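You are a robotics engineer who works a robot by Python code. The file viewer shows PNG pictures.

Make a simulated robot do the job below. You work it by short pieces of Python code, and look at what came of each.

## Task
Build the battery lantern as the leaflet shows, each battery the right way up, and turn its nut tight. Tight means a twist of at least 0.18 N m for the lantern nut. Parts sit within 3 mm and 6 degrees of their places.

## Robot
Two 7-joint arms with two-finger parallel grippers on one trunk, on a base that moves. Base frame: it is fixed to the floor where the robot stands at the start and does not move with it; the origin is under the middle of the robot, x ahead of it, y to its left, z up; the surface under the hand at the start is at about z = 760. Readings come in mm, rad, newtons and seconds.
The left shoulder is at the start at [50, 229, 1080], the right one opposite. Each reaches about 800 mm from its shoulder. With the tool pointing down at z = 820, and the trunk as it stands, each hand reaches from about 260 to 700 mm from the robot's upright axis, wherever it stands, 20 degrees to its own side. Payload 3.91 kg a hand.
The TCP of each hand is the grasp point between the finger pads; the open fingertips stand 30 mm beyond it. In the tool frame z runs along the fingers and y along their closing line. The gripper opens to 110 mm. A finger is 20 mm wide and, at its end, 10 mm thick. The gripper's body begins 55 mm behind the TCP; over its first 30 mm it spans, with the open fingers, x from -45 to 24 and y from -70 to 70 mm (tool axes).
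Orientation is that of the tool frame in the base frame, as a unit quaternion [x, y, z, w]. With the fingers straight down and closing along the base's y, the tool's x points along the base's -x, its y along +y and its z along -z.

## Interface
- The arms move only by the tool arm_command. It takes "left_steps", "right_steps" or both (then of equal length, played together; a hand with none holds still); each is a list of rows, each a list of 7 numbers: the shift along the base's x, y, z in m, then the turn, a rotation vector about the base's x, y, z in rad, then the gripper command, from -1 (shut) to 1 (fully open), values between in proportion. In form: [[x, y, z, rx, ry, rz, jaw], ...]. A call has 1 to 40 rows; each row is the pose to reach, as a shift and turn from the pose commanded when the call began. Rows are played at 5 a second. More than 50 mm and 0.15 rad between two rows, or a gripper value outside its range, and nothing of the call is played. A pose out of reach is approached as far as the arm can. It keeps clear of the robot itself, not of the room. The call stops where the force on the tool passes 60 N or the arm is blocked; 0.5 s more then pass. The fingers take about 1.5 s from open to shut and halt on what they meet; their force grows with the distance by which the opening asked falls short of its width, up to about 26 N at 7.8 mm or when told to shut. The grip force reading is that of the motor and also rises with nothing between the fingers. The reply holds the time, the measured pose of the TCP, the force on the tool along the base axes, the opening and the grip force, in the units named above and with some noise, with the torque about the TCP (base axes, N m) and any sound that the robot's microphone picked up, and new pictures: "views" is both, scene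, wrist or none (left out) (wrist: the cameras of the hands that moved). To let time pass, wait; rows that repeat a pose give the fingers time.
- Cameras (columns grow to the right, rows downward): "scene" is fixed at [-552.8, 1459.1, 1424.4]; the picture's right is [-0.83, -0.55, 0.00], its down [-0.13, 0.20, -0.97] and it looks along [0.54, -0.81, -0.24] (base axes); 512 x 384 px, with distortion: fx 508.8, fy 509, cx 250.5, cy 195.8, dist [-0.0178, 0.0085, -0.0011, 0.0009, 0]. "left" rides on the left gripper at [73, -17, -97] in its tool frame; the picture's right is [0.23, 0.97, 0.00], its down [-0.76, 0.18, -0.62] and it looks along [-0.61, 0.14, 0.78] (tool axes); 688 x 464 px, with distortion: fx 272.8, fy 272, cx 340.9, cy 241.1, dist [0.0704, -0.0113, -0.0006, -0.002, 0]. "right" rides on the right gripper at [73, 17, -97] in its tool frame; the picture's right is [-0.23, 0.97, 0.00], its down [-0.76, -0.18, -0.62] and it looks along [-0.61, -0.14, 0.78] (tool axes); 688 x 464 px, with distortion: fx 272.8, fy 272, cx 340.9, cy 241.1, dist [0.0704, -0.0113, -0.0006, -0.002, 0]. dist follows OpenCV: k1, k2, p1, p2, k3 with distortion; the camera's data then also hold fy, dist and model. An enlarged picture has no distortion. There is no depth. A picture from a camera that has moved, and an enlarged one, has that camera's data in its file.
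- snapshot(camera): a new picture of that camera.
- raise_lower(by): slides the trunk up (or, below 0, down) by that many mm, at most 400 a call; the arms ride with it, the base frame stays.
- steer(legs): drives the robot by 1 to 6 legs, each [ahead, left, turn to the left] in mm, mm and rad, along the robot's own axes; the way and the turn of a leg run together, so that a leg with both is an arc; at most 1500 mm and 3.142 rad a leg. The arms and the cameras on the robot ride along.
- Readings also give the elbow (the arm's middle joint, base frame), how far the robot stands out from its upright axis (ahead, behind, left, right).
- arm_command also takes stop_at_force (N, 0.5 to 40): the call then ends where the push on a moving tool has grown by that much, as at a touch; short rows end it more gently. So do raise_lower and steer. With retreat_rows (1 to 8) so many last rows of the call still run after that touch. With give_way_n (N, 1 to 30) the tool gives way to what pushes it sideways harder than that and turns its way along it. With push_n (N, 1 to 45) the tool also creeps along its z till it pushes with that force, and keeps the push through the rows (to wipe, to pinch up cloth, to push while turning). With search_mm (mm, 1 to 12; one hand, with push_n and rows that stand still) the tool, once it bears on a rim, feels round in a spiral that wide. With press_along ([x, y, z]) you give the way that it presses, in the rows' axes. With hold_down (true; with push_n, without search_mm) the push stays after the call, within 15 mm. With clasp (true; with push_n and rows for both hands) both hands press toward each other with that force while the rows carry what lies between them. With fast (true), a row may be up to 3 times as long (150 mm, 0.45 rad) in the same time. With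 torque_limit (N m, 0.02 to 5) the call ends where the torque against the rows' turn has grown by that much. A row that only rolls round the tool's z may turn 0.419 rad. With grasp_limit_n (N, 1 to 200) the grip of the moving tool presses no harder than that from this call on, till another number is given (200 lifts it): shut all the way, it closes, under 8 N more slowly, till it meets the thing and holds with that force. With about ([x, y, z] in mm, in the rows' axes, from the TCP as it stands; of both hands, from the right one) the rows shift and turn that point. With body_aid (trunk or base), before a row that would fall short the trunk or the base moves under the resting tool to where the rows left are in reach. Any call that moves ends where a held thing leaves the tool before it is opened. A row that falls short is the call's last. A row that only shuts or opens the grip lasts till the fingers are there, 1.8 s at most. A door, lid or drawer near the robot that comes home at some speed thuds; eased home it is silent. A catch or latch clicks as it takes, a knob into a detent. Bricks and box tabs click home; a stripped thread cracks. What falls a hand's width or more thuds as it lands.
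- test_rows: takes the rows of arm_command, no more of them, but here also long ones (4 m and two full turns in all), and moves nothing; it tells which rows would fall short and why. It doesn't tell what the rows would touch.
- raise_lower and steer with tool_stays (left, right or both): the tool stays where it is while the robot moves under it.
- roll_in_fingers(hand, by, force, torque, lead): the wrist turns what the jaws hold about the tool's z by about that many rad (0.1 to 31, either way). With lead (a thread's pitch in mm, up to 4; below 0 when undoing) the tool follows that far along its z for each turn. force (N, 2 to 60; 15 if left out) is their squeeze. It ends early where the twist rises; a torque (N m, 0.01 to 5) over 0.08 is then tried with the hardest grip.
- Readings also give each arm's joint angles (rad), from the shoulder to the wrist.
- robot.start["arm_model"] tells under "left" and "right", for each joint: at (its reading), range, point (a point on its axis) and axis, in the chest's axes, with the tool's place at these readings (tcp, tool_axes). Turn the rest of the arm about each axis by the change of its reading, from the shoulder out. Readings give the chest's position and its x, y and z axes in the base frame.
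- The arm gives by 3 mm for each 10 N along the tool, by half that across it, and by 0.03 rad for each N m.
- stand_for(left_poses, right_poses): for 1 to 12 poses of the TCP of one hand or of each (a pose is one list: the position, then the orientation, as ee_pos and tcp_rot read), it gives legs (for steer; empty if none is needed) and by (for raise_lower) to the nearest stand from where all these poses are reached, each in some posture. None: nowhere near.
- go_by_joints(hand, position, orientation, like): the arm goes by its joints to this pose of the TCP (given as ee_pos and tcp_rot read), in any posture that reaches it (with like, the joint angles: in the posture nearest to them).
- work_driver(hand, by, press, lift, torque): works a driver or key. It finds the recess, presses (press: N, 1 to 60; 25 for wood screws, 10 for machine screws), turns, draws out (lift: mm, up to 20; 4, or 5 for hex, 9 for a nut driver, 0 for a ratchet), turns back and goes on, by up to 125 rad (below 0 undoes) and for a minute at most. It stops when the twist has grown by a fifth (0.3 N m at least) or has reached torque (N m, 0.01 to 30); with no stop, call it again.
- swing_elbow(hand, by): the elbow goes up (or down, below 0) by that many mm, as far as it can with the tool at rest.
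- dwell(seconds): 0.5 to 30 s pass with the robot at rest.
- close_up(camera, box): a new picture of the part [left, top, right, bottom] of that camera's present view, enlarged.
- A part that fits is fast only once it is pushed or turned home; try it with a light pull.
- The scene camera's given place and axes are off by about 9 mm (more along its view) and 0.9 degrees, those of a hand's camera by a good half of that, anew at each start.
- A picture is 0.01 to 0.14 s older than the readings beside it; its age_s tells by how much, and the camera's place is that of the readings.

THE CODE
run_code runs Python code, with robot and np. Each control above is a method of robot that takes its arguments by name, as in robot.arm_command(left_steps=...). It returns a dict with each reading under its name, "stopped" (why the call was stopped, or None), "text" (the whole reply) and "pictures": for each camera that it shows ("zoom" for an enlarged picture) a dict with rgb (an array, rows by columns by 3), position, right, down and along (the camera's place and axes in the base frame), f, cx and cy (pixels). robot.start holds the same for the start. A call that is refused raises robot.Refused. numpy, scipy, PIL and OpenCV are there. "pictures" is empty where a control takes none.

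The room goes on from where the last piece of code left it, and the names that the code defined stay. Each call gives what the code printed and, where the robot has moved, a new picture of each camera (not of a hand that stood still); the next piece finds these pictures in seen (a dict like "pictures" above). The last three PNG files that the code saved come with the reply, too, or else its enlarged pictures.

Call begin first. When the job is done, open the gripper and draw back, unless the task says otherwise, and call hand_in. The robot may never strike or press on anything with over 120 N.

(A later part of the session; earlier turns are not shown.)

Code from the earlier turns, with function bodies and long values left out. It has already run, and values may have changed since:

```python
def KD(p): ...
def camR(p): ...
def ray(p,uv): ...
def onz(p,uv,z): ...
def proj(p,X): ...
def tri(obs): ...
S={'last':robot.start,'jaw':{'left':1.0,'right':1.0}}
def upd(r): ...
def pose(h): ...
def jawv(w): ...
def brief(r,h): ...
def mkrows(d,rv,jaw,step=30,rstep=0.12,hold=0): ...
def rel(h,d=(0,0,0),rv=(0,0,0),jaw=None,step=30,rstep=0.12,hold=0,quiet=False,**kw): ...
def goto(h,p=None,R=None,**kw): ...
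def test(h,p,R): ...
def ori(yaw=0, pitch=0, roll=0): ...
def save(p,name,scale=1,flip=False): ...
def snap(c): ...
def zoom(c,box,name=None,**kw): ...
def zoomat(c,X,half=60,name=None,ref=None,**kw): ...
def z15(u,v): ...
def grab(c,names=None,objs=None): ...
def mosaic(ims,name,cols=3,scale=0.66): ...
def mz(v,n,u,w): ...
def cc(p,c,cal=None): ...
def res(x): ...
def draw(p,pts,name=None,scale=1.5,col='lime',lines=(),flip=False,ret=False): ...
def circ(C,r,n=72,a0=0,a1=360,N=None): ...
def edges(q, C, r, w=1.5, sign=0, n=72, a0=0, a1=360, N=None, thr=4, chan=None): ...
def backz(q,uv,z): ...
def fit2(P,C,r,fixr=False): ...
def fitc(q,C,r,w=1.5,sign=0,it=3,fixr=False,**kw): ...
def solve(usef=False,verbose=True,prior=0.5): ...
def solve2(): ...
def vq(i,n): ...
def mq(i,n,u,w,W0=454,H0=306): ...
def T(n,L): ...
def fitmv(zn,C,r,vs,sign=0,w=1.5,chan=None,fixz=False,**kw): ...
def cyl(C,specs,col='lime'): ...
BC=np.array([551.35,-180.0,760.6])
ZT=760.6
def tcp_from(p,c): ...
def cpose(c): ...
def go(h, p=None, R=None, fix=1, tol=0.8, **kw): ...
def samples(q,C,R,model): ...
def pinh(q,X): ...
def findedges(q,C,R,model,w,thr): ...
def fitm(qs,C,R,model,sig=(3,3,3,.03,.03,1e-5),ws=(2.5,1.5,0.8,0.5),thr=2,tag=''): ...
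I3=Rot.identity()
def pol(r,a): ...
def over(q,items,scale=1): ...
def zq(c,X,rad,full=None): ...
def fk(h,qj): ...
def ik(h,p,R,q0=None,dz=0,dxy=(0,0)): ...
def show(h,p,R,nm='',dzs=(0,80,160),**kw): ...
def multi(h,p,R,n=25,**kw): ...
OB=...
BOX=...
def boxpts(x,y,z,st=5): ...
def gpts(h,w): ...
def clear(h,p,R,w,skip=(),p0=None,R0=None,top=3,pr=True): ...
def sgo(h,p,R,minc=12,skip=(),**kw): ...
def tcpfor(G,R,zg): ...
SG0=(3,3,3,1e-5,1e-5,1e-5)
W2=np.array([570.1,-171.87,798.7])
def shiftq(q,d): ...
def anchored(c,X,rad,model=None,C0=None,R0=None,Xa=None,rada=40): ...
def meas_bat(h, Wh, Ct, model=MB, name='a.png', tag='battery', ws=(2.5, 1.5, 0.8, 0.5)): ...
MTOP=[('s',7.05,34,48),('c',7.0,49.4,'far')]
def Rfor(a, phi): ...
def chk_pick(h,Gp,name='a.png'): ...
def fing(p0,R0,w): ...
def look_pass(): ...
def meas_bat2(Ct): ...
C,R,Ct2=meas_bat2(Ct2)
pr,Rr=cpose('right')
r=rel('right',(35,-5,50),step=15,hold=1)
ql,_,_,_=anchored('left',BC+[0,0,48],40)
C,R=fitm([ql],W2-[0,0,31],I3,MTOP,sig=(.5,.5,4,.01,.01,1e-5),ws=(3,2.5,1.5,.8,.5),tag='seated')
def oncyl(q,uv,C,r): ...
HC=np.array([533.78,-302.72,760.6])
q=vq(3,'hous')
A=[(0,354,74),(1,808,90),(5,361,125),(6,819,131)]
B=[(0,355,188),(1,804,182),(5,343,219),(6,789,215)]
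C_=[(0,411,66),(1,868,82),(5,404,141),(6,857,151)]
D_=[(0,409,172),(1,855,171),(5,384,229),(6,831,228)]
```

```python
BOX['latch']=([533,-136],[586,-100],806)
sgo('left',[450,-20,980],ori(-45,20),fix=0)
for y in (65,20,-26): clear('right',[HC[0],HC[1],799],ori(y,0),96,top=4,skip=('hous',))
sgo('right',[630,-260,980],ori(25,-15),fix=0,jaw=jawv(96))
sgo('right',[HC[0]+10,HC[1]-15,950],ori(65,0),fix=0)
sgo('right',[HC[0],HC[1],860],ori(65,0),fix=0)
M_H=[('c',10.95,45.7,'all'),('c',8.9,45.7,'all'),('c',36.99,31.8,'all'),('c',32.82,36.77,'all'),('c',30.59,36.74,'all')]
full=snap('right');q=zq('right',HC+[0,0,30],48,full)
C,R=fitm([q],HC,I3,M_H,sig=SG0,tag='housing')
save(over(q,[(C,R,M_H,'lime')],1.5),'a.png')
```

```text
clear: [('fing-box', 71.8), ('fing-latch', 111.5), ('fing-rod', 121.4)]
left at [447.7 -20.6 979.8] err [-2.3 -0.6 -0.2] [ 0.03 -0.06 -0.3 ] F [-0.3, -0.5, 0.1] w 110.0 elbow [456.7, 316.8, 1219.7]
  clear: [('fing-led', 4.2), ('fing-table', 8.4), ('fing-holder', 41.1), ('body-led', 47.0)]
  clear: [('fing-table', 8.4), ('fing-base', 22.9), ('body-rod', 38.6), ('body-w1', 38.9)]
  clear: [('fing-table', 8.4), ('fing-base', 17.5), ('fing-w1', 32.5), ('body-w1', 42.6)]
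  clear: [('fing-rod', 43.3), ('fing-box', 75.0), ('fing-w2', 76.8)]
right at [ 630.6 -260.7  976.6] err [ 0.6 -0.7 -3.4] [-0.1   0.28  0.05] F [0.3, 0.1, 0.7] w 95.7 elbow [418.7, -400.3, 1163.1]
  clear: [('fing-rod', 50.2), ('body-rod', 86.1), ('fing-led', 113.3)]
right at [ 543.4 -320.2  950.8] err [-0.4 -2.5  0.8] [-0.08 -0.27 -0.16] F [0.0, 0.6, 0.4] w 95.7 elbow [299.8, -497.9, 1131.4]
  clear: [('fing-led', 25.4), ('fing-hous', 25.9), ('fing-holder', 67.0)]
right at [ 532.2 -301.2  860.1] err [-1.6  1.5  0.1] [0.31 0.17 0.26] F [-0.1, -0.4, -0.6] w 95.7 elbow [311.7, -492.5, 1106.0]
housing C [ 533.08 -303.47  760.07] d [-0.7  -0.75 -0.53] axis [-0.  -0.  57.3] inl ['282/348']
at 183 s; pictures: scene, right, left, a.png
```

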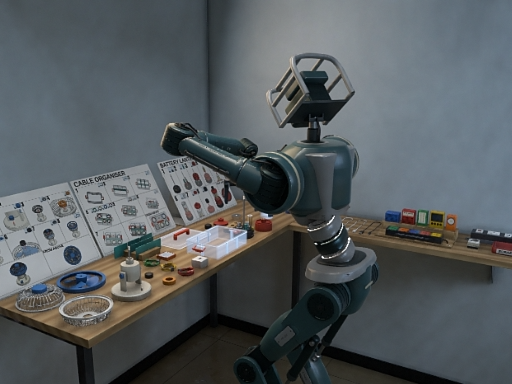

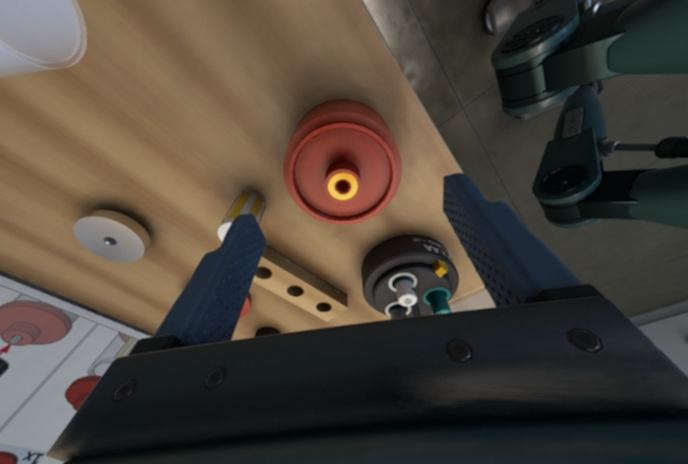

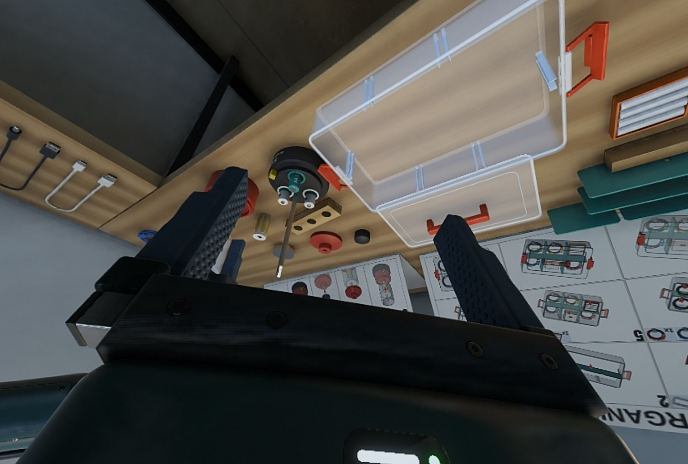

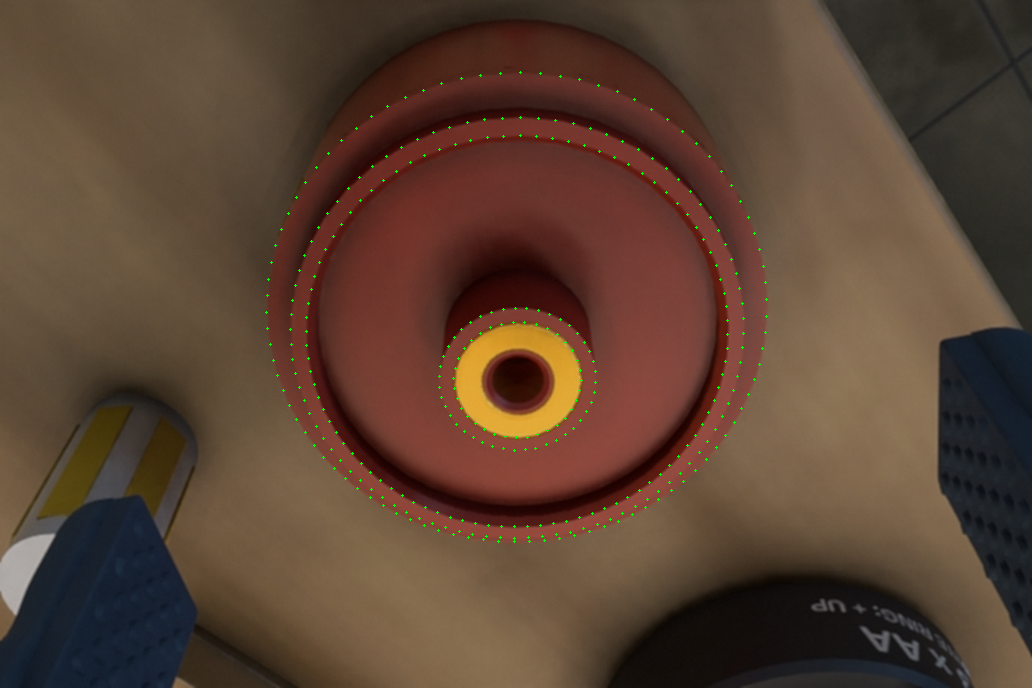

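```python
Hc=np.array([533.3,-303.2])
for y in (40,15,-10,-35,-52): clear('right',[*Hc,799],ori(y,0),92,top=3,skip=('hous',))
sgo('right',[*Hc,860],ori(40,0),fix=0,jaw=jawv(92))
sgo('right',[*Hc,800],ori(40,0),minc=5,step=12,fix=0)
def chk(h,C0,model,Xv,rad,want,name='a.png',tol=(1.5,0.7,2),sig=SG0,zref=0,n=3):
    for i in range(n):
        full=snap(h);q=zq(h,Xv,rad,full);p0,R0=tcp_from(full,h)
        C,R=fitm([q],C0,I3,model,sig=sig,tag='part')
        g=R0.inv().apply(C+[0,0,zref]-p0);print('  in tool',g.round(2))
        if (np.abs(g-want)<tol).all() or i==n-1: break
        rel(h,R0.apply(g-want),hold=2,quiet=True)
    save(over(q,[(C,R,model,'lime')]),name);return C,p0,R0
C,p0,R0=chk('right',HC,M_H,HC+[0,0,30],48,np.array([0,0.2,39.]))
r=rel('right',jaw=-1,hold=2)
assert r['right_grip_width']>68
r=rel('right',(0,0,8),step=4)
r=rel('right',rv=(0,0,np.radians(-91.4)),rstep=0.1,hold=1)
r=rel('right',(0,0,-10),step=1.5,stop_at_force=3,hold=1)
r=rel('right',jaw=jawv(90),hold=1)
r=rel('right',(0,0,65),step=15,hold=1)
full=snap('right');q=zq('right',HC+[0,0,30],48,full)
C,R=fitm([q],HC,I3,M_H,sig=SG0,ws=(3.5,2.5,1.5,.8,.5),tag='housing');HC2=C.copy();HC2[2]=ZT
save(over(q,[(C,R,M_H,'lime')],1.5),'b.png')
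```

```text
clear: [('fing-table', 8.4), ('fing-led', 29.3), ('fing-base', 42.4)]
  clear: [('fing-table', 8.4), ('fing-base', 22.1), ('fing-w1', 37.8)]
  clear: [('fing-table', 8.4), ('fing-base', 19.5), ('fing-w1', 34.2)]
  clear: [('fing-table', 8.4), ('fing-base', 23.9), ('fing-w1', 39.6)]
  clear: [('fing-table', 8.4), ('fing-holder', 34.8), ('fing-led', 37.4)]
  clear: [('fing-hous', 24.9), ('fing-led', 26.0), ('body-rod', 46.7)]
right at [ 533.1 -302.6  859.7] err [-0.2  0.6 -0.3] [-0.13 -0.1  -0.36] F [0.3, 0.7, 0.1] w 91.9 elbow [309.7, -493.0, 1105.9]
  clear: [('fing-hous', 8.8), ('fing-table', 9.4), ('fing-led', 29.3)]
right at [ 531.9 -303.7  801.1] err [-1.4 -0.5  1.1] [-0.11 -0.06 -0.24] F [-0.3, 0.5, -0.1] w 91.9 elbow [316.9, -490.3, 1087.7]
part C [ 533.15 -302.6   759.36] d [-0.63  0.12 -1.24] axis [-0.  -0.  57.3] inl ['257/348']
  in tool [-1.66  0.11 41.75]
part C [ 533.14 -303.41  760.05] d [-0.64 -0.69 -0.55] axis [-0.  -0.  57.3] inl ['270/348']
  in tool [ 1.14 -0.16 37.78]
right pos [ 534.9 -302.3  798. ] rv(deg) [-0.1 -0.1 39.6] F [0.4, -0.1, 0.1] T [-0.04, -0.03, -0.02] w 73.0 g 26.4 stop: None t 187.9
right pos [ 533.9 -301.6  806. ] rv(deg) [-0.1 -0.1 39.6] F [0.2, 0.1, -1.0] T [-0.01, -0.01, -0.01] w 73.0 g 25.5 stop: None t 188.7
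right pos [ 535.3 -303.2  806.9] rv(deg) [  0.1  -0.4 -51.3] F [0.8, 0.3, -0.1] T [-0.01, -0.01, 0.02] w 73.0 g 25.5 stop: None t 192.5
right pos [ 534.9 -303.2  799.2] rv(deg) [  0.1  -0.4 -51.3] F [-0.1, 0.1, 0.6] T [-0.03, 0.03, -0.03] w 73.0 g 25.4 stop: stopped in row 8 (right hand): the force on the tool changed by as much as was asked; the commanded pose now lies on the row's line, as far along as the tool got t 194.7
right pos [ 534.9 -303.2  799.2] rv(deg) [  0.1  -0.4 -51.3] F [0.4, -0.3, -0.4] T [-0.02, -0.03, 0.01] w 90.3 g 0.1 stop: None t 195.7
right pos [ 534.6 -300.4  863.3] rv(deg) [  0.1  -0.4 -51.3] F [-0.1, 0.0, 0.2] T [0.01, 0.0, 0.01] w 90.3 g 0.0 stop: None t 197.1
housing C [ 534.49 -301.86  759.64] d [ 0.71  0.86 -0.96] axis [ 0.  -0.  57.3] inl ['313/348']
at 197 s; pictures: scene, right, a.png, b.png
```

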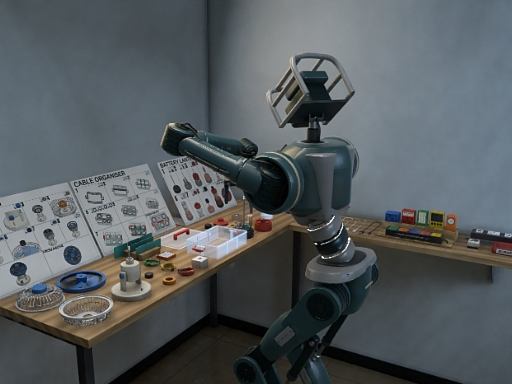

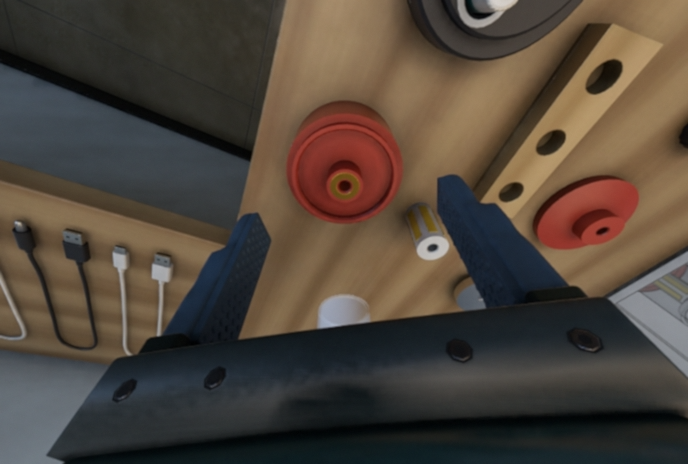

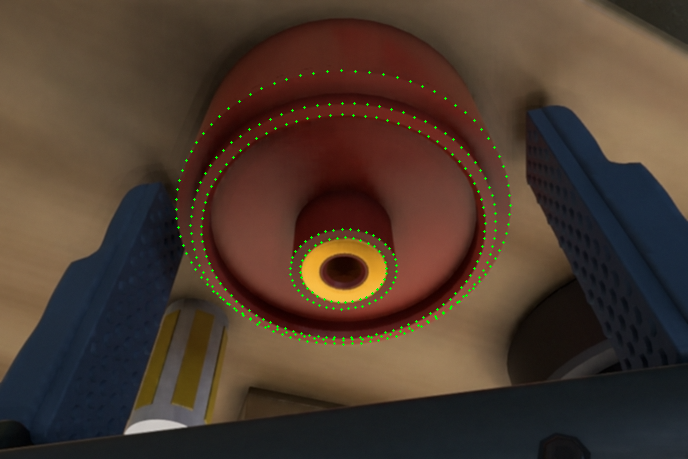

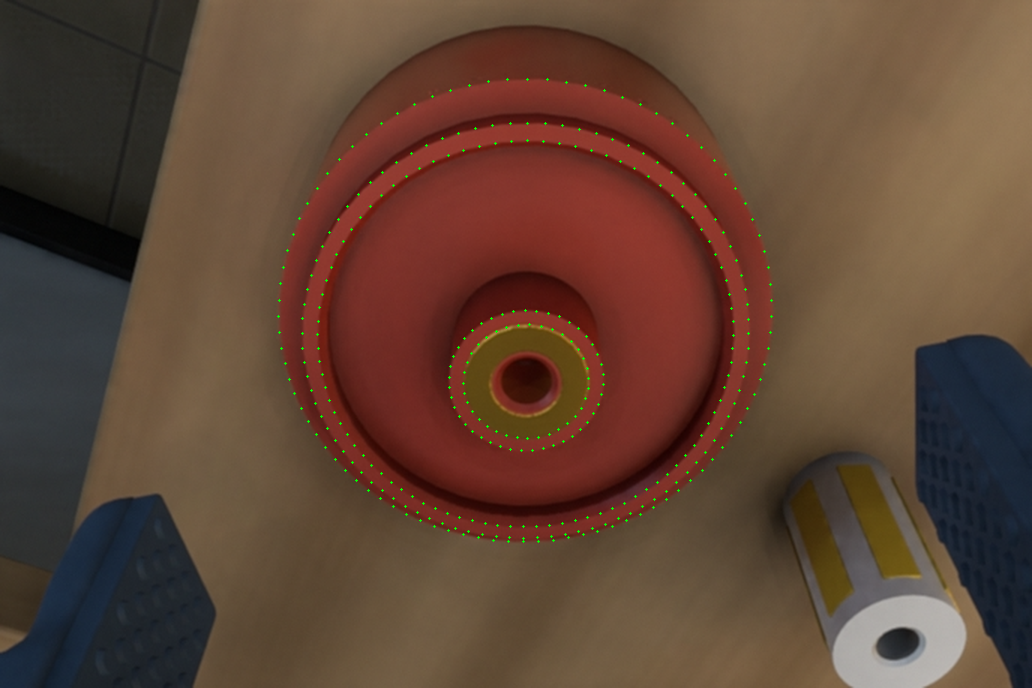

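```python
OB['hous']=(HC2[0],HC2[1],37,806.5)
RH=ori(50,42)
sgo('right',[515,-320,900],ori(10,15),fix=0,jaw=jawv(94))
pg=tcpfor(HC2+[0,0,21],RH,18)
sgo('right',pg+[-8,-10,60],RH,fix=0)
sgo('right',pg+[0,0,4],RH,minc=5,step=10,fix=0)
print(S['last']['right_joint angles'])
M_Hs=M_H+[('s',37,2,30),('c',37,0,'near')]
Gt=RH.inv().apply(HC2-pg)
C,p0,R0=chk('right',HC2,M_Hs,HC2+[0,0,22],44,Gt+[0,0.2,0],tol=(1.5,0.7,1.5))
q=zq('right',C+[-34,-15,14],18);save(q,'b.png',scale=1.5);qs=q;Cs=C
```

```text
clear: [('fing-hous', 27.2), ('fing-led', 47.2), ('cam-rod', 50.3)]
right at [ 514.4 -321.3  898.6] err [-0.6 -1.3 -1.4] [-0.12 -0.14  0.33] F [0.0, 0.0, -0.3] w 94.5 elbow [234.8, -519.7, 1098.9]
  clear: [('fing-hous', 22.6), ('fing-led', 41.7), ('fing-table', 65.4)]
right at [ 518.6 -321.4  855.9] err [-0.1 -0.3  0.9] [-0.11  0.4   0.04] F [0.1, -0.7, 0.9] w 94.5 elbow [178.0, -523.1, 1104.1]
  clear: [('fing-table', 9.4), ('fing-hous', 10.1), ('fing-led', 14.7)]
right at [ 528.3 -312.   799.9] err [ 1.5 -1.   1. ] [ 0.28 -0.18 -0.54] F [0.2, 0.5, 0.2] w 94.5 elbow [208.8, -519.7, 1089.6]
[1.178, 1.518, -1.737, 1.977, 1.883, -0.426, -0.785]
part C [ 535.14 -302.    759.47] d [ 0.66 -0.14 -1.13] axis [ 0.  -0.  57.3] inl ['227/441']
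  in tool [18.31  1.27 38.08]
part C [ 533.61 -301.03  758.88] d [-0.88  0.83 -1.72] axis [ 0.  -0.  57.3] inl ['228/441']
  in tool [13.34  0.57 33.35]
at 204 s; pictures: scene, right, a.png, b.png
```

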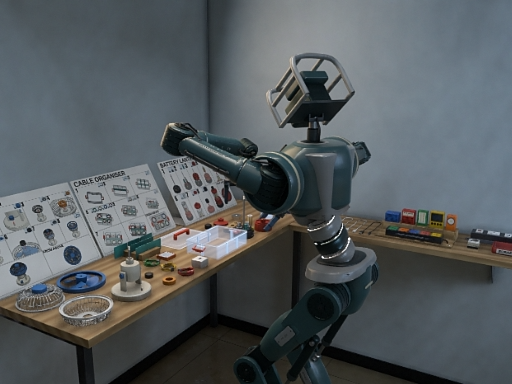

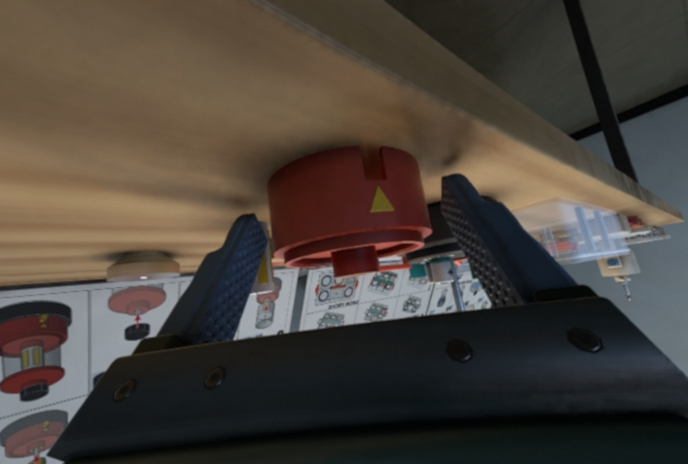

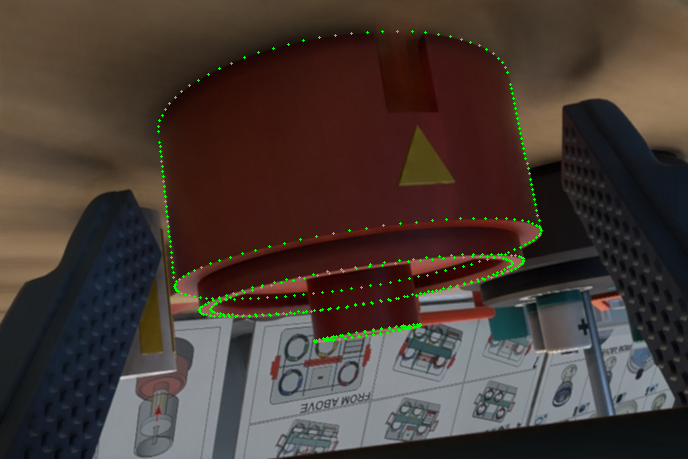

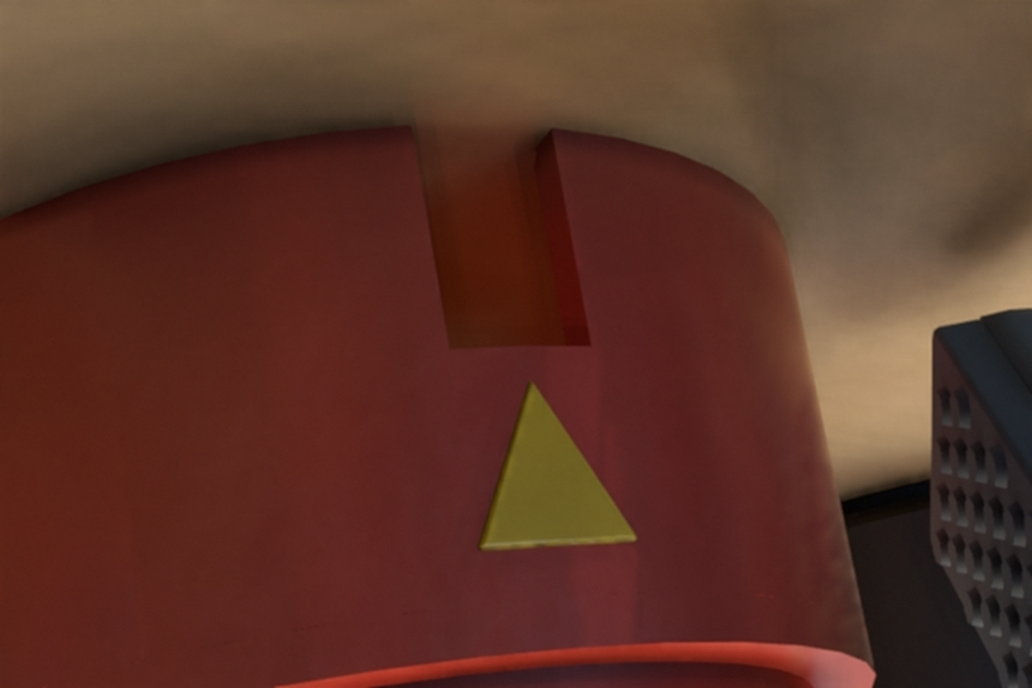

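```python
for uv in [(412,127),(554,129),(450,348),(591,345),(532,381)]: print(uv,oncyl(qs,z15(*uv),Cs,37))
# key direction from stored views
kq=vq(1,'base')
print('key top edge',T('base',[(1,660,90),(6,686,72),(5,227,55)]))
r=rel('right',jaw=-1,hold=2)
assert r['right_grip_width']>68
r=rel('right',(0,0,20),step=5,hold=1)
del OB['hous']
r=rel('right',(0,0,40),step=15,hold=2)
full=snap('right');p0,R0=tcp_from(full,'right');Ch=p0+R0.apply([13.3,0.4,33.4]);q=zq('right',Ch+[0,0,22],44,full)
M_Hs=[('c',10.95,45.7,'all'),('c',36.99,31.8,'all'),('c',32.82,36.77,'all'),('s',37,2,30),('c',37,0,'near'),('s',11,38,45)]
C,R=fitm([q],Ch,I3,M_Hs,sig=(2,2,2,.02,.02,1e-5),tag='held')
CtH=R0.inv().apply(C-p0);AtH=R0.inv().apply(R.apply([0,0,1]));print(CtH,AtH)
save(over(q,[(C,R,M_Hs,'lime')],1.5),'a.png');qs=q;Cs=C;R0s=R0
```

```text
(412, 127) (np.float64(-149.5), np.float64(759.0))
(554, 129) (np.float64(-163.7), np.float64(759.0))
(450, 348) (np.float64(-149.5), np.float64(772.8))
(591, 345) (np.float64(-163.3), np.float64(772.8))
(532, 381) (np.float64(-156.6), np.float64(775.0))
key top edge (array([ 522.464, -193.339,  799.191]), [0.73, 0.31, 0.59])
right pos [ 527.6 -310.4  792.5] rv(deg) [ 18.4 -39.4  47.2] F [-0.9, -0.5, 0.2] T [0.01, 0.01, 0.05] w 73.7 g 26.4 stop: None t 204.7
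right pos [ 527.2 -310.   813.8] rv(deg) [ 18.4 -39.4  47.1] F [-0.9, 0.0, 0.5] T [0.01, -0.01, -0.03] w 73.7 g 25.3 stop: None t 205.9
right pos [ 526.1 -309.9  855.4] rv(deg) [ 18.2 -39.5  47. ] F [0.1, -0.3, 0.1] T [-0.03, -0.01, 0.0] w 73.7 g 26.0 stop: None t 206.9
held C [ 533.46 -300.58  819.7 ] d [ 0.17 -0.61 -0.06] axis [ 0.3  0.1 57.3] inl ['193/330']
[13.606 -0.125 33.21 ] [-0.674 -0.003 -0.739]
at 207 s; pictures: scene, right, a.png
```

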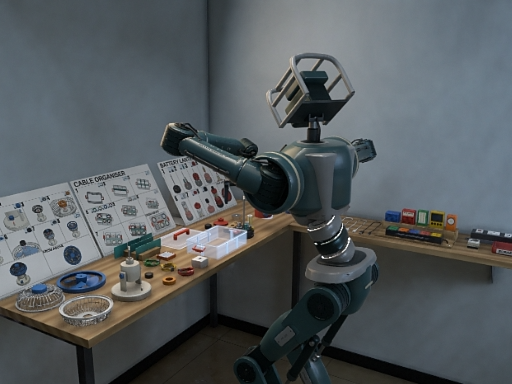

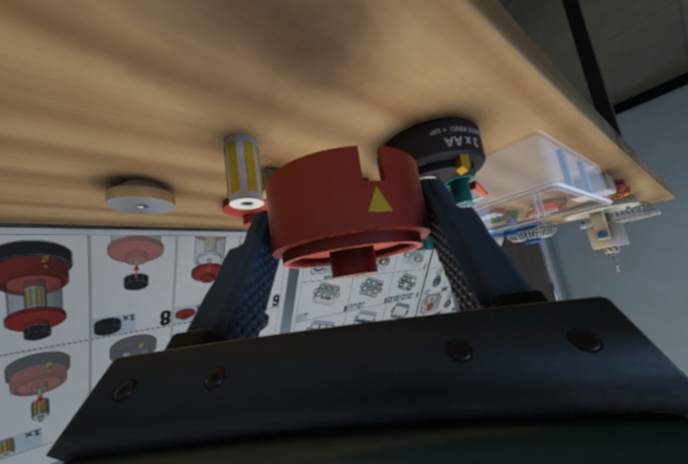

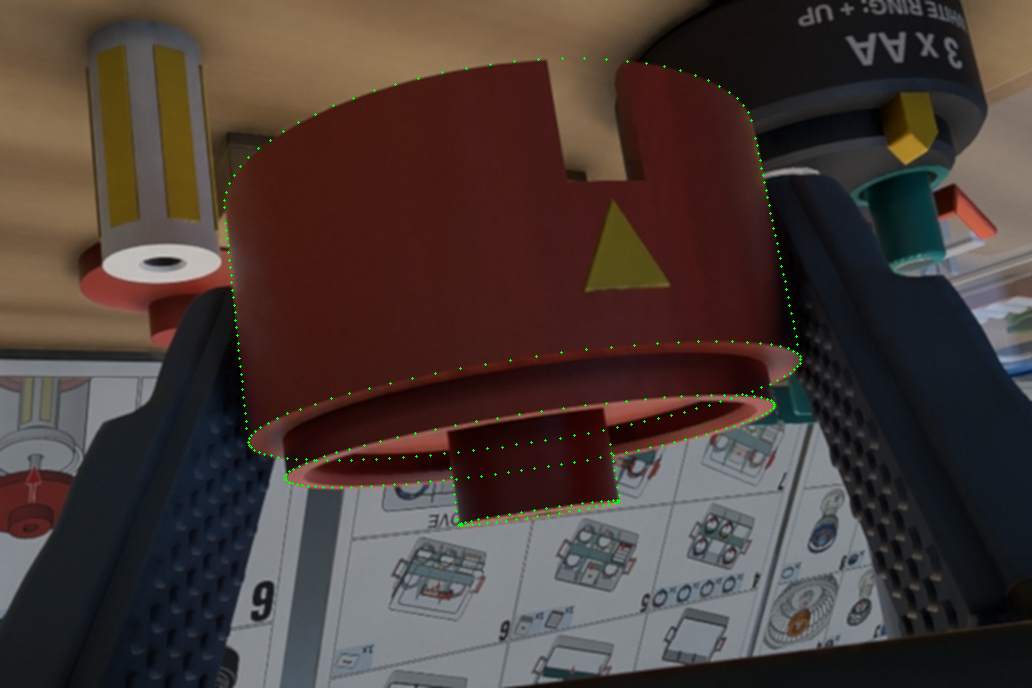

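```python
for uv in [(548,60),(622,62),(567,182),(645,180),(612,199)]: print(uv,oncyl(qs,z15(*uv),Cs,37))
sgo('left',[455,-45,985],ori(-45,30),fix=0)
sgo('right',np.array([535,-290,950])-RH.apply(CtH),RH,fix=0)
sgo('right',np.array([551.3,-180.2,945])-RH.apply(CtH),RH,step=20,minc=8)
def meas(h,Ct,model,zv,rad,rodz=(110,158),rodview=(895,42),R0=None,name='a.png',ws=(2.5,1.5,.8,.5),sigr=.012,rodr=3.0,thr=2):
    o='left' if h=='right' else 'right';qs=[];mr=[('s',rodr,*rodz)];ims=[]
    for c in (h,o):
        full=snap(c);qa=zq(c,[BC[0],BC[1],rodview[0]],rodview[1],full)
        Ca,_=fitm([qa],BC,I3,mr,sig=(1,1,.01,1e-5,1e-5,1e-5),ws=(2.2,1.2,.7,.5),tag=c+' rod')
        v=(BC-qa['position'])[:2];v/=np.linalg.norm(v);n=np.array([-v[1],v[0],0]);d=n*((Ca-BC)@n)
        p0,Rt=tcp_from(full,c)
        if c==h: pr,Rr=p0-d,Rt;Cp=pr+Rr.apply(Ct)
        qs.append(shiftq(zq(c,Cp+[0,0,zv],rad,full),d));ims.append(over(qa,[(Ca,I3,mr,'red')]))
    C,R=fitm(qs,Cp,R0 or I3,model,sig=(2,2,2,sigr,sigr,1e-5),ws=ws,tag='part',thr=thr)
    print('offset to rod',(C-BC)[:2].round(2),'z',C[2].round(1),'in tool',Rr.inv().apply(C-pr).round(2))
    ms=model if isinstance(model[0],list) else [model]*2
    mosaic([over(q,[(C,R,m,'lime'),(BC,I3,mr,'red')]) for q,m in zip(qs,ms)]+ims,name,cols=2,scale=1)
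    return C,R,Rr.inv().apply(C-pr)
C,R,CtH=meas('right',CtH,M_Hs,15,48)
```

```text
(548, 60) (np.float64(-149.6), np.float64(820.0))
(622, 62) (np.float64(-163.0), np.float64(820.1))
(567, 182) (np.float64(-149.3), np.float64(833.9))
(645, 180) (np.float64(-163.2), np.float64(833.9))
(612, 199) (np.float64(-156.4), np.float64(836.0))
  clear: [('fing-box', 127.2), ('fing-rod', 143.4), ('fing-latch', 176.3)]
left at [453.9 -44.7 986.4] err [-1.1  0.3  1.4] [-0.1   0.04 -0.37] F [-0.7, 0.3, -0.2] w 110.0 elbow [462.7, 308.9, 1216.8]
  clear: [('fing-led', 36.8), ('fing-base', 61.5), ('fing-table', 63.8)]
right at [ 528.2 -303.   984.2] err [ 1.1 -3.8  0.4] [ 0.15 -0.06 -0.1 ] F [0.1, 0.0, 0.3] w 73.7 elbow [173.9, -523.2, 1112.9]
  clear: [('fing-rod', 34.2), ('body-rod', 96.5), ('cam-rod', 130.3)]
right at [ 545.7 -190.   978.8] err [ 2.3 -0.6  0. ] [-0.25 -0.24 -0.1 ] F [-0.1, 0.7, -0.2] w 73.7 elbow [265.9, -510.1, 1097.1]
right rod C [ 552.05 -180.11  760.6 ] d [ 0.7  -0.11  0.  ] axis [ 0.  -0.  57.3] inl ['71/80']
left rod C [ 550.58 -180.93  760.6 ] d [-0.77 -0.93  0.  ] axis [-0.  -0.  57.3] inl ['70/80']
part C [ 553.63 -180.22  944.92] d [ 0.3  0.3 -0.1] axis [ 0.1  0.3 57.3] inl ['179/330', '59/335']
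offset to rod [ 2.28 -0.22] z 944.9 in tool [13.36 -0.16 33.57]
at 212 s; pictures: scene, right, left, a.png
```

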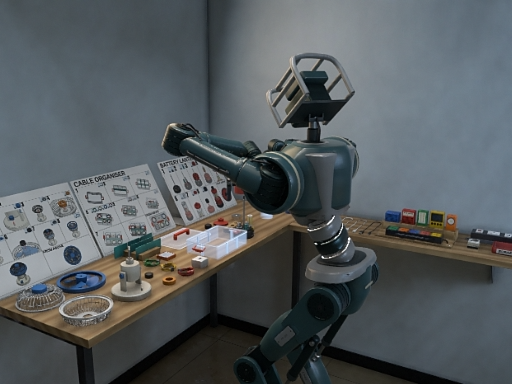

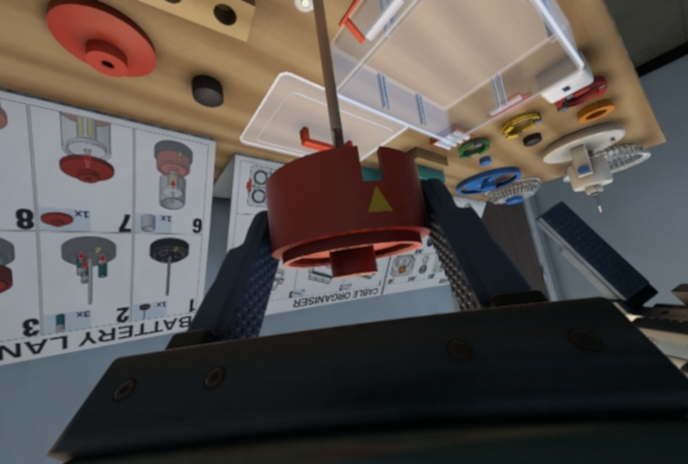

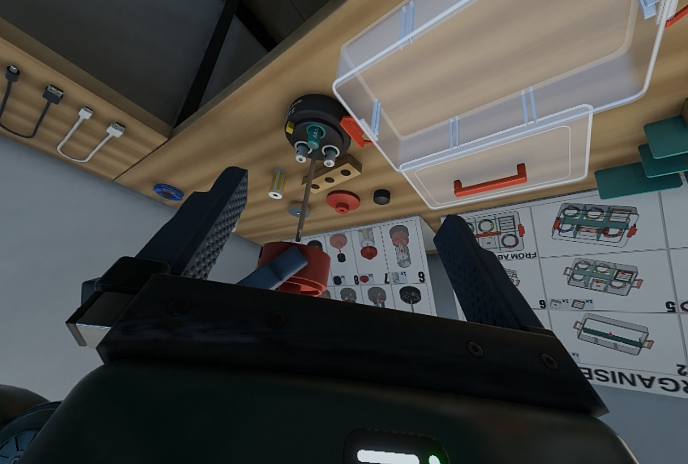

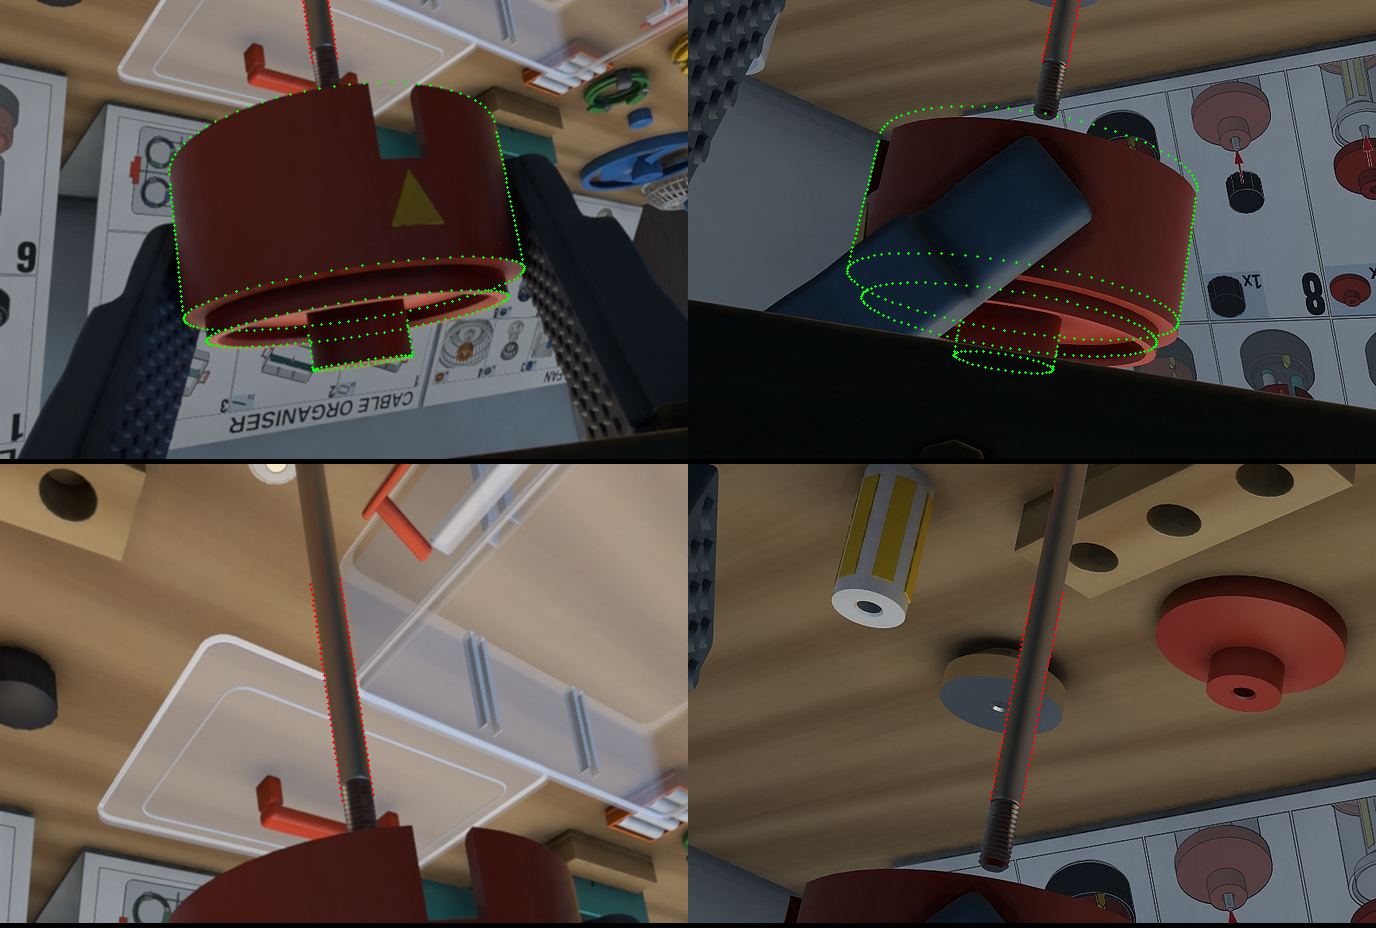

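```python
def meas(h,Ct,model,zv,rad,rodz=(110,158),rodview=(895,42),R0=None,name='a.png',ws=(3.5,2.5,1.5,.8,.5),sigr=.012,rodr=3.0,thr=2,mr=None,Cref=None):
    o='left' if h=='right' else 'right';mr=mr or [('s',rodr,*rodz)];ims=[];A=[];b=[];ax=[]
    Cref=BC if Cref is None else Cref
    ms=model if isinstance(model[0],list) else [model]*2
    for c,m in zip((h,o),ms):
        full=snap(c);qa=zq(c,[Cref[0],Cref[1],rodview[0]],rodview[1],full)
        Ca,_=fitm([qa],Cref,I3,mr,sig=(1,1,1,1e-5,1e-5,1e-5),ws=(2.2,1.2,.7,.5),tag=' '+c+' ref')
        v=(Cref-qa['position'])[:2];v/=np.linalg.norm(v);n=np.array([-v[1],v[0],0])
        p0,Rt=tcp_from(full,c)
        if c==h: pr,Rr=p0,Rt;Cp=pr+Rr.apply(Ct)
        q=zq(c,Cp+[0,0,zv],rad,full)
        C,R=fitm([q],Cp,R0 or I3,m,sig=(2,2,3,sigr,sigr,1e-5),ws=ws,tag=' '+c+' part',thr=thr)
        if c==h: Ch,Rh_=C,R
        A.append(n[:2]);b.append((C-Ca)@n);ax.append(R.apply([0,0,1])@n)
        ims.append(over(q,[(C,R,m,'lime'),(Ca,I3,mr,'red')]))
    off=np.linalg.solve(A,b);tilt=np.degrees(np.linalg.solve(A,ax))
    print('OFFSET',off.round(2),'tilt(deg)',tilt.round(2),'z',Ch[2].round(1),'in tool',Rr.inv().apply(Ch-pr).round(2))
    mosaic(ims,name,cols=2,scale=1)
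    return off,tilt,Ch,Rr.inv().apply(Ch-pr)
r=rel('right',(-2.2,0.3,-5),step=3)
r=rel('right',(0,0,-26),step=3,stop_at_force=2,hold=2)
off,tilt,C,CtH=meas('right',CtH,M_Hs,12,48,rodz=(95,135),rodview=(878,35))
```

```text
right pos [ 545.3 -187.5  975.3] rv(deg) [ 17.9 -39.5  47.5] F [-0.6, -0.1, -1.1] T [-0.03, -0.02, -0.05] w 73.7 g 25.6 stop: None t 212.7
right pos [ 545.7 -186.   949.5] rv(deg) [ 18.  -39.4  47.7] F [-0.3, 0.5, 0.1] T [0.0, -0.01, 0.0] w 73.7 g 25.3 stop: None t 215.1
 right ref C [ 551.86 -179.6   760.6 ] d [0.51 0.4  0.  ] axis [ 0.   0.  57.3] inl ['80/80']
 right part C [ 553.21 -179.61  915.82] d [-0.15 -0.14  0.1 ] axis [-0.1  0.4 57.3] inl ['199/330']
 left ref C [ 550.65 -180.94  760.6 ] d [-0.7  -0.94  0.  ] axis [-0.  -0.  57.3] inl ['73/80']
 left part C [ 552.42 -179.86  916.76] d [-0.93 -0.39  1.04] axis [-0.4  0.5 57.3] inl ['201/335']
OFFSET [2.11 0.73] tilt(deg) [-0.26  0.29] z 915.8 in tool [13.44 -0.14 33.36]
at 215 s; pictures: scene, right, a.png
```

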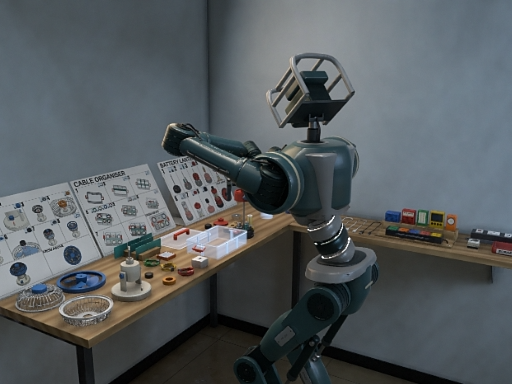

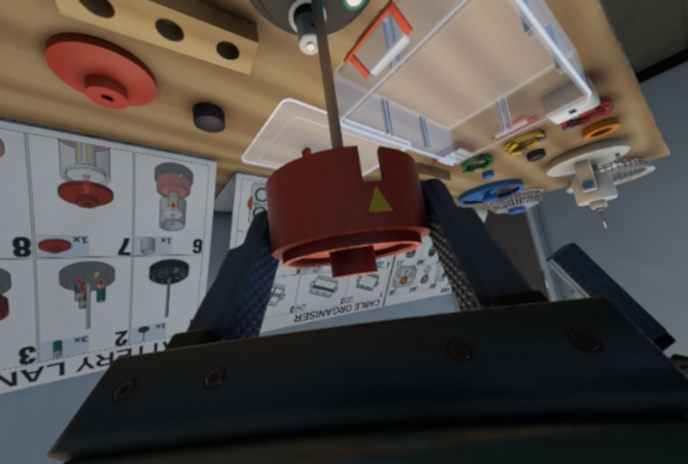

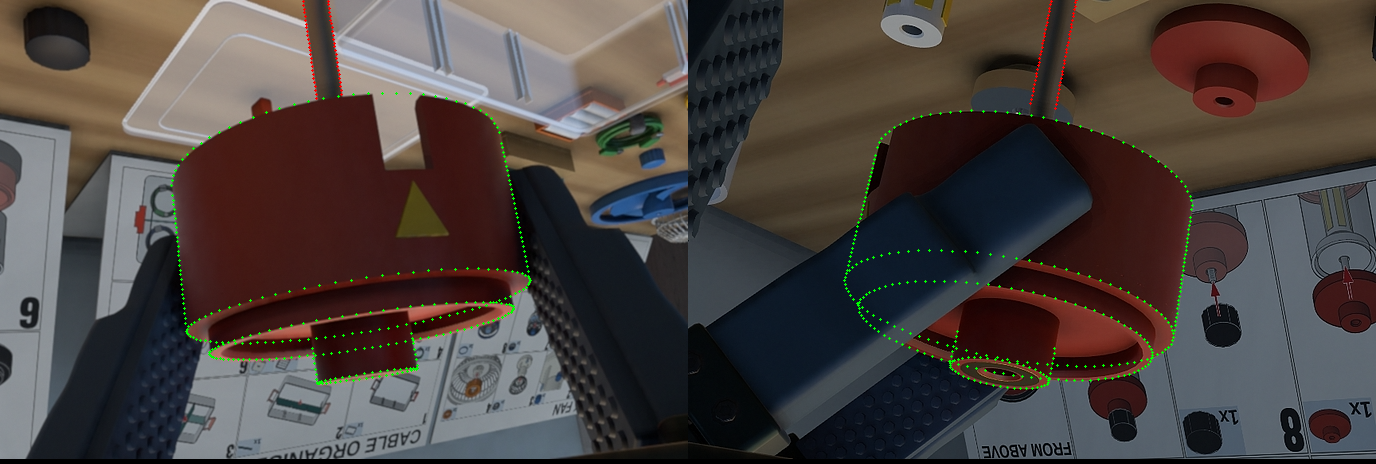

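```python
for i in range(3):
    e=off+np.radians(tilt)*30
    if np.linalg.norm(e)<0.5: break
    rel('right',(-e[0],-e[1],-2),hold=3)
    off,tilt,C,CtH=meas('right',CtH,M_Hs,12,48,rodz=(90,130),rodview=(873,35))
```

```text
right pos [ 545.  -186.9  946.2] rv(deg) [ 18.  -39.4  47.6] F [0.1, -0.6, -1.4] T [0.02, 0.02, -0.02] w 73.7 g 24.7 stop: None t 216.0
 right ref C [ 551.83 -179.79  760.6 ] d [0.48 0.21 0.  ] axis [ 0.  -0.  57.3] inl ['80/80']
 right part C [ 551.59 -179.8   911.99] d [-0.01 -0.04 -0.  ] axis [ 0.   0.4 57.3] inl ['203/330']
 left ref C [ 550.61 -180.92  760.6 ] d [-0.74 -0.92  0.  ] axis [-0.  -0.  57.3] inl ['76/80']
 left part C [ 550.69 -179.79  914.89] d [-0.91 -0.04  2.89] axis [-0.4  0.5 57.3] inl ['206/335']
OFFSET [0.5  0.69] tilt(deg) [-0.16  0.2 ] z 912.0 in tool [13.47 -0.16 33.34]
right pos [ 541.9 -188.2  945.9] rv(deg) [ 18.  -39.4  47.6] F [0.3, 0.6, 0.3] T [0.01, -0.02, -0.02] w 73.7 g 26.0 stop: None t 216.9
 right ref C [ 551.68 -179.4   760.6 ] d [0.33 0.6  0.  ] axis [ 0.   0.  57.3] inl ['78/80']
 right part C [ 550.37 -180.19  911.1 ] d [-0.01  0.03  0.01] axis [-0.   0.4 57.3] inl ['201/330']
 left ref C [ 550.61 -180.92  760.6 ] d [-0.74 -0.92  0.  ] axis [-0.  -0.  57.3] inl ['76/80']
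 left part C [ 549.5  -180.72  913.25] d [-0.89 -0.5   2.16] axis [-0.4  0.4 57.3] inl ['199/335']
OFFSET [-0.7  -0.22] tilt(deg) [-0.21  0.26] z 911.1 in tool [13.45 -0.13 33.34]
right pos [ 543.6 -189.1  942.9] rv(deg) [ 18.  -39.4  47.6] F [0.7, 0.5, 0.0] T [0.0, 0.01, -0.01] w 73.7 g 25.4 stop: None t 217.8
 right ref C [ 551.55 -179.36  760.6 ] d [0.2  0.64 0.  ] axis [ 0.   0.  57.3] inl ['71/80']
 right part C [ 551.77 -180.27  909.01] d [ 0.   -0.02 -0.  ] axis [ 0.1  0.4 57.3] inl ['200/330']
 left ref C [ 550.61 -180.91  760.6 ] d [-0.74 -0.91  0.  ] axis [-0.  -0.  57.3] inl ['74/80']
 left part C [ 550.11 -181.59  911.1 ] d [-1.66 -1.33  2.09] axis [-0.4  0.5 57.3] inl ['197/335']
OFFSET [-0.05 -1.16] tilt(deg) [-0.13  0.19] z 909.0 in tool [13.46 -0.14 33.33]
at 218 s; pictures: scene, right, a.png
```

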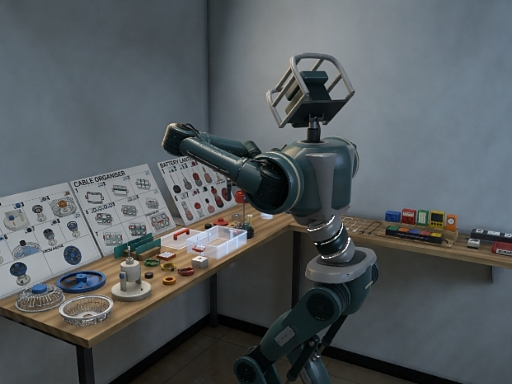

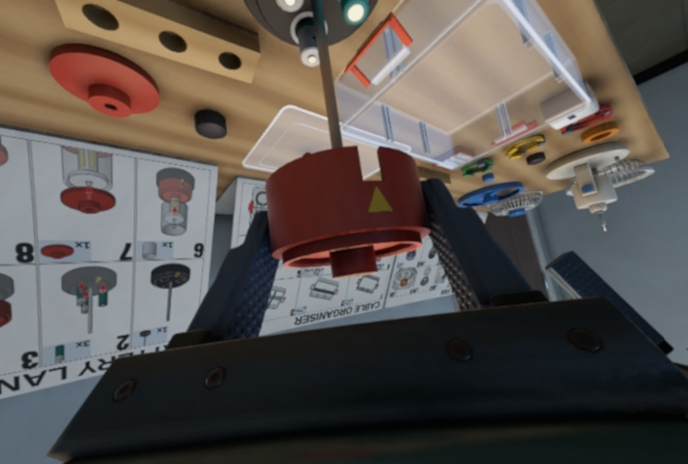

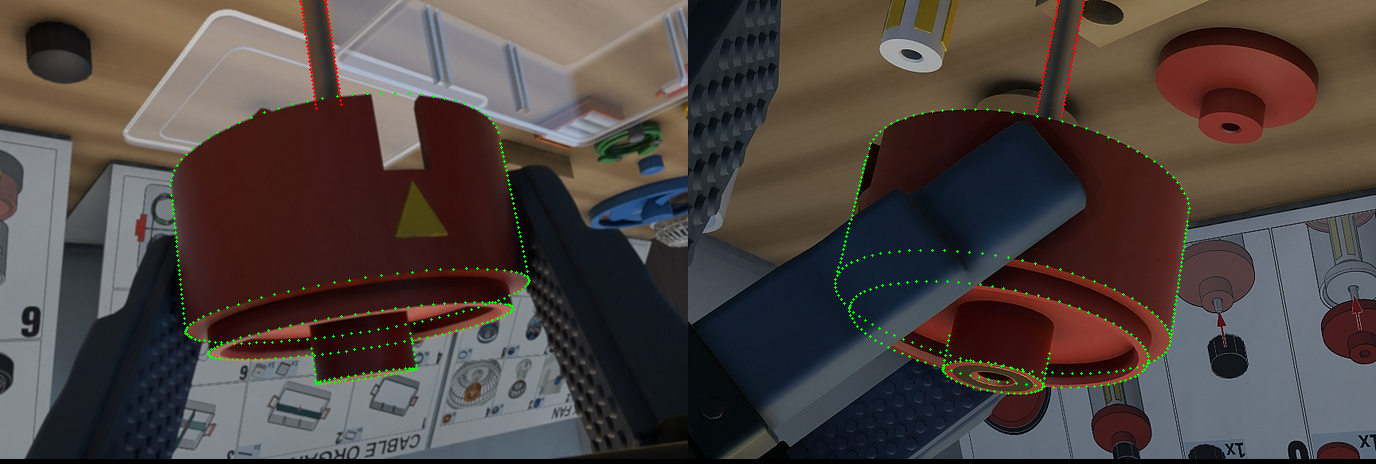

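```python
r=rel('right',(0.1,0.7,-3),step=1.5,stop_at_force=2.5)
if not r['stopped']: r=rel('right',(0,0,-34),step=1.5,stop_at_force=2.5,hold=2)
off,tilt,C,CtH=meas('right',CtH,M_Hs,18,52,rodz=(65,100),rodview=(843,30))
```

```text
right pos [ 545.5 -189.4  940.4] rv(deg) [ 18.  -39.4  47.6] F [0.2, 0.4, 0.3] T [-0.02, 0.02, 0.01] w 73.7 g 25.2 stop: None t 218.6
right pos [ 543.4 -188.1  907.1] rv(deg) [ 18.  -39.4  47.6] F [0.2, -0.4, 0.5] T [0.0, 0.02, 0.0] w 73.7 g 25.7 stop: None t 223.8
 right ref C [ 551.71 -179.99  760.6 ] d [0.36 0.01 0.  ] axis [ 0.  -0.  57.3] inl ['50/70']
 right part C [ 551.72 -180.82  871.35] d [ 0.09  0.07 -0.02] axis [-0.   0.3 57.3] inl ['193/330']
 left ref C [ 550.62 -180.81  760.6 ] d [-0.73 -0.81  0.  ] axis [-0.  -0.  57.3] inl ['43/70']
 left part C [ 550.87 -180.93  873.95] d [-0.76 -0.04  2.58] axis [-0.4  0.4 57.3] inl ['190/335']
OFFSET [ 0.49 -0.37] tilt(deg) [-0.15  0.2 ] z 871.3 in tool [13.39 -0.17 33.43]
at 224 s; pictures: scene, right, a.png
```

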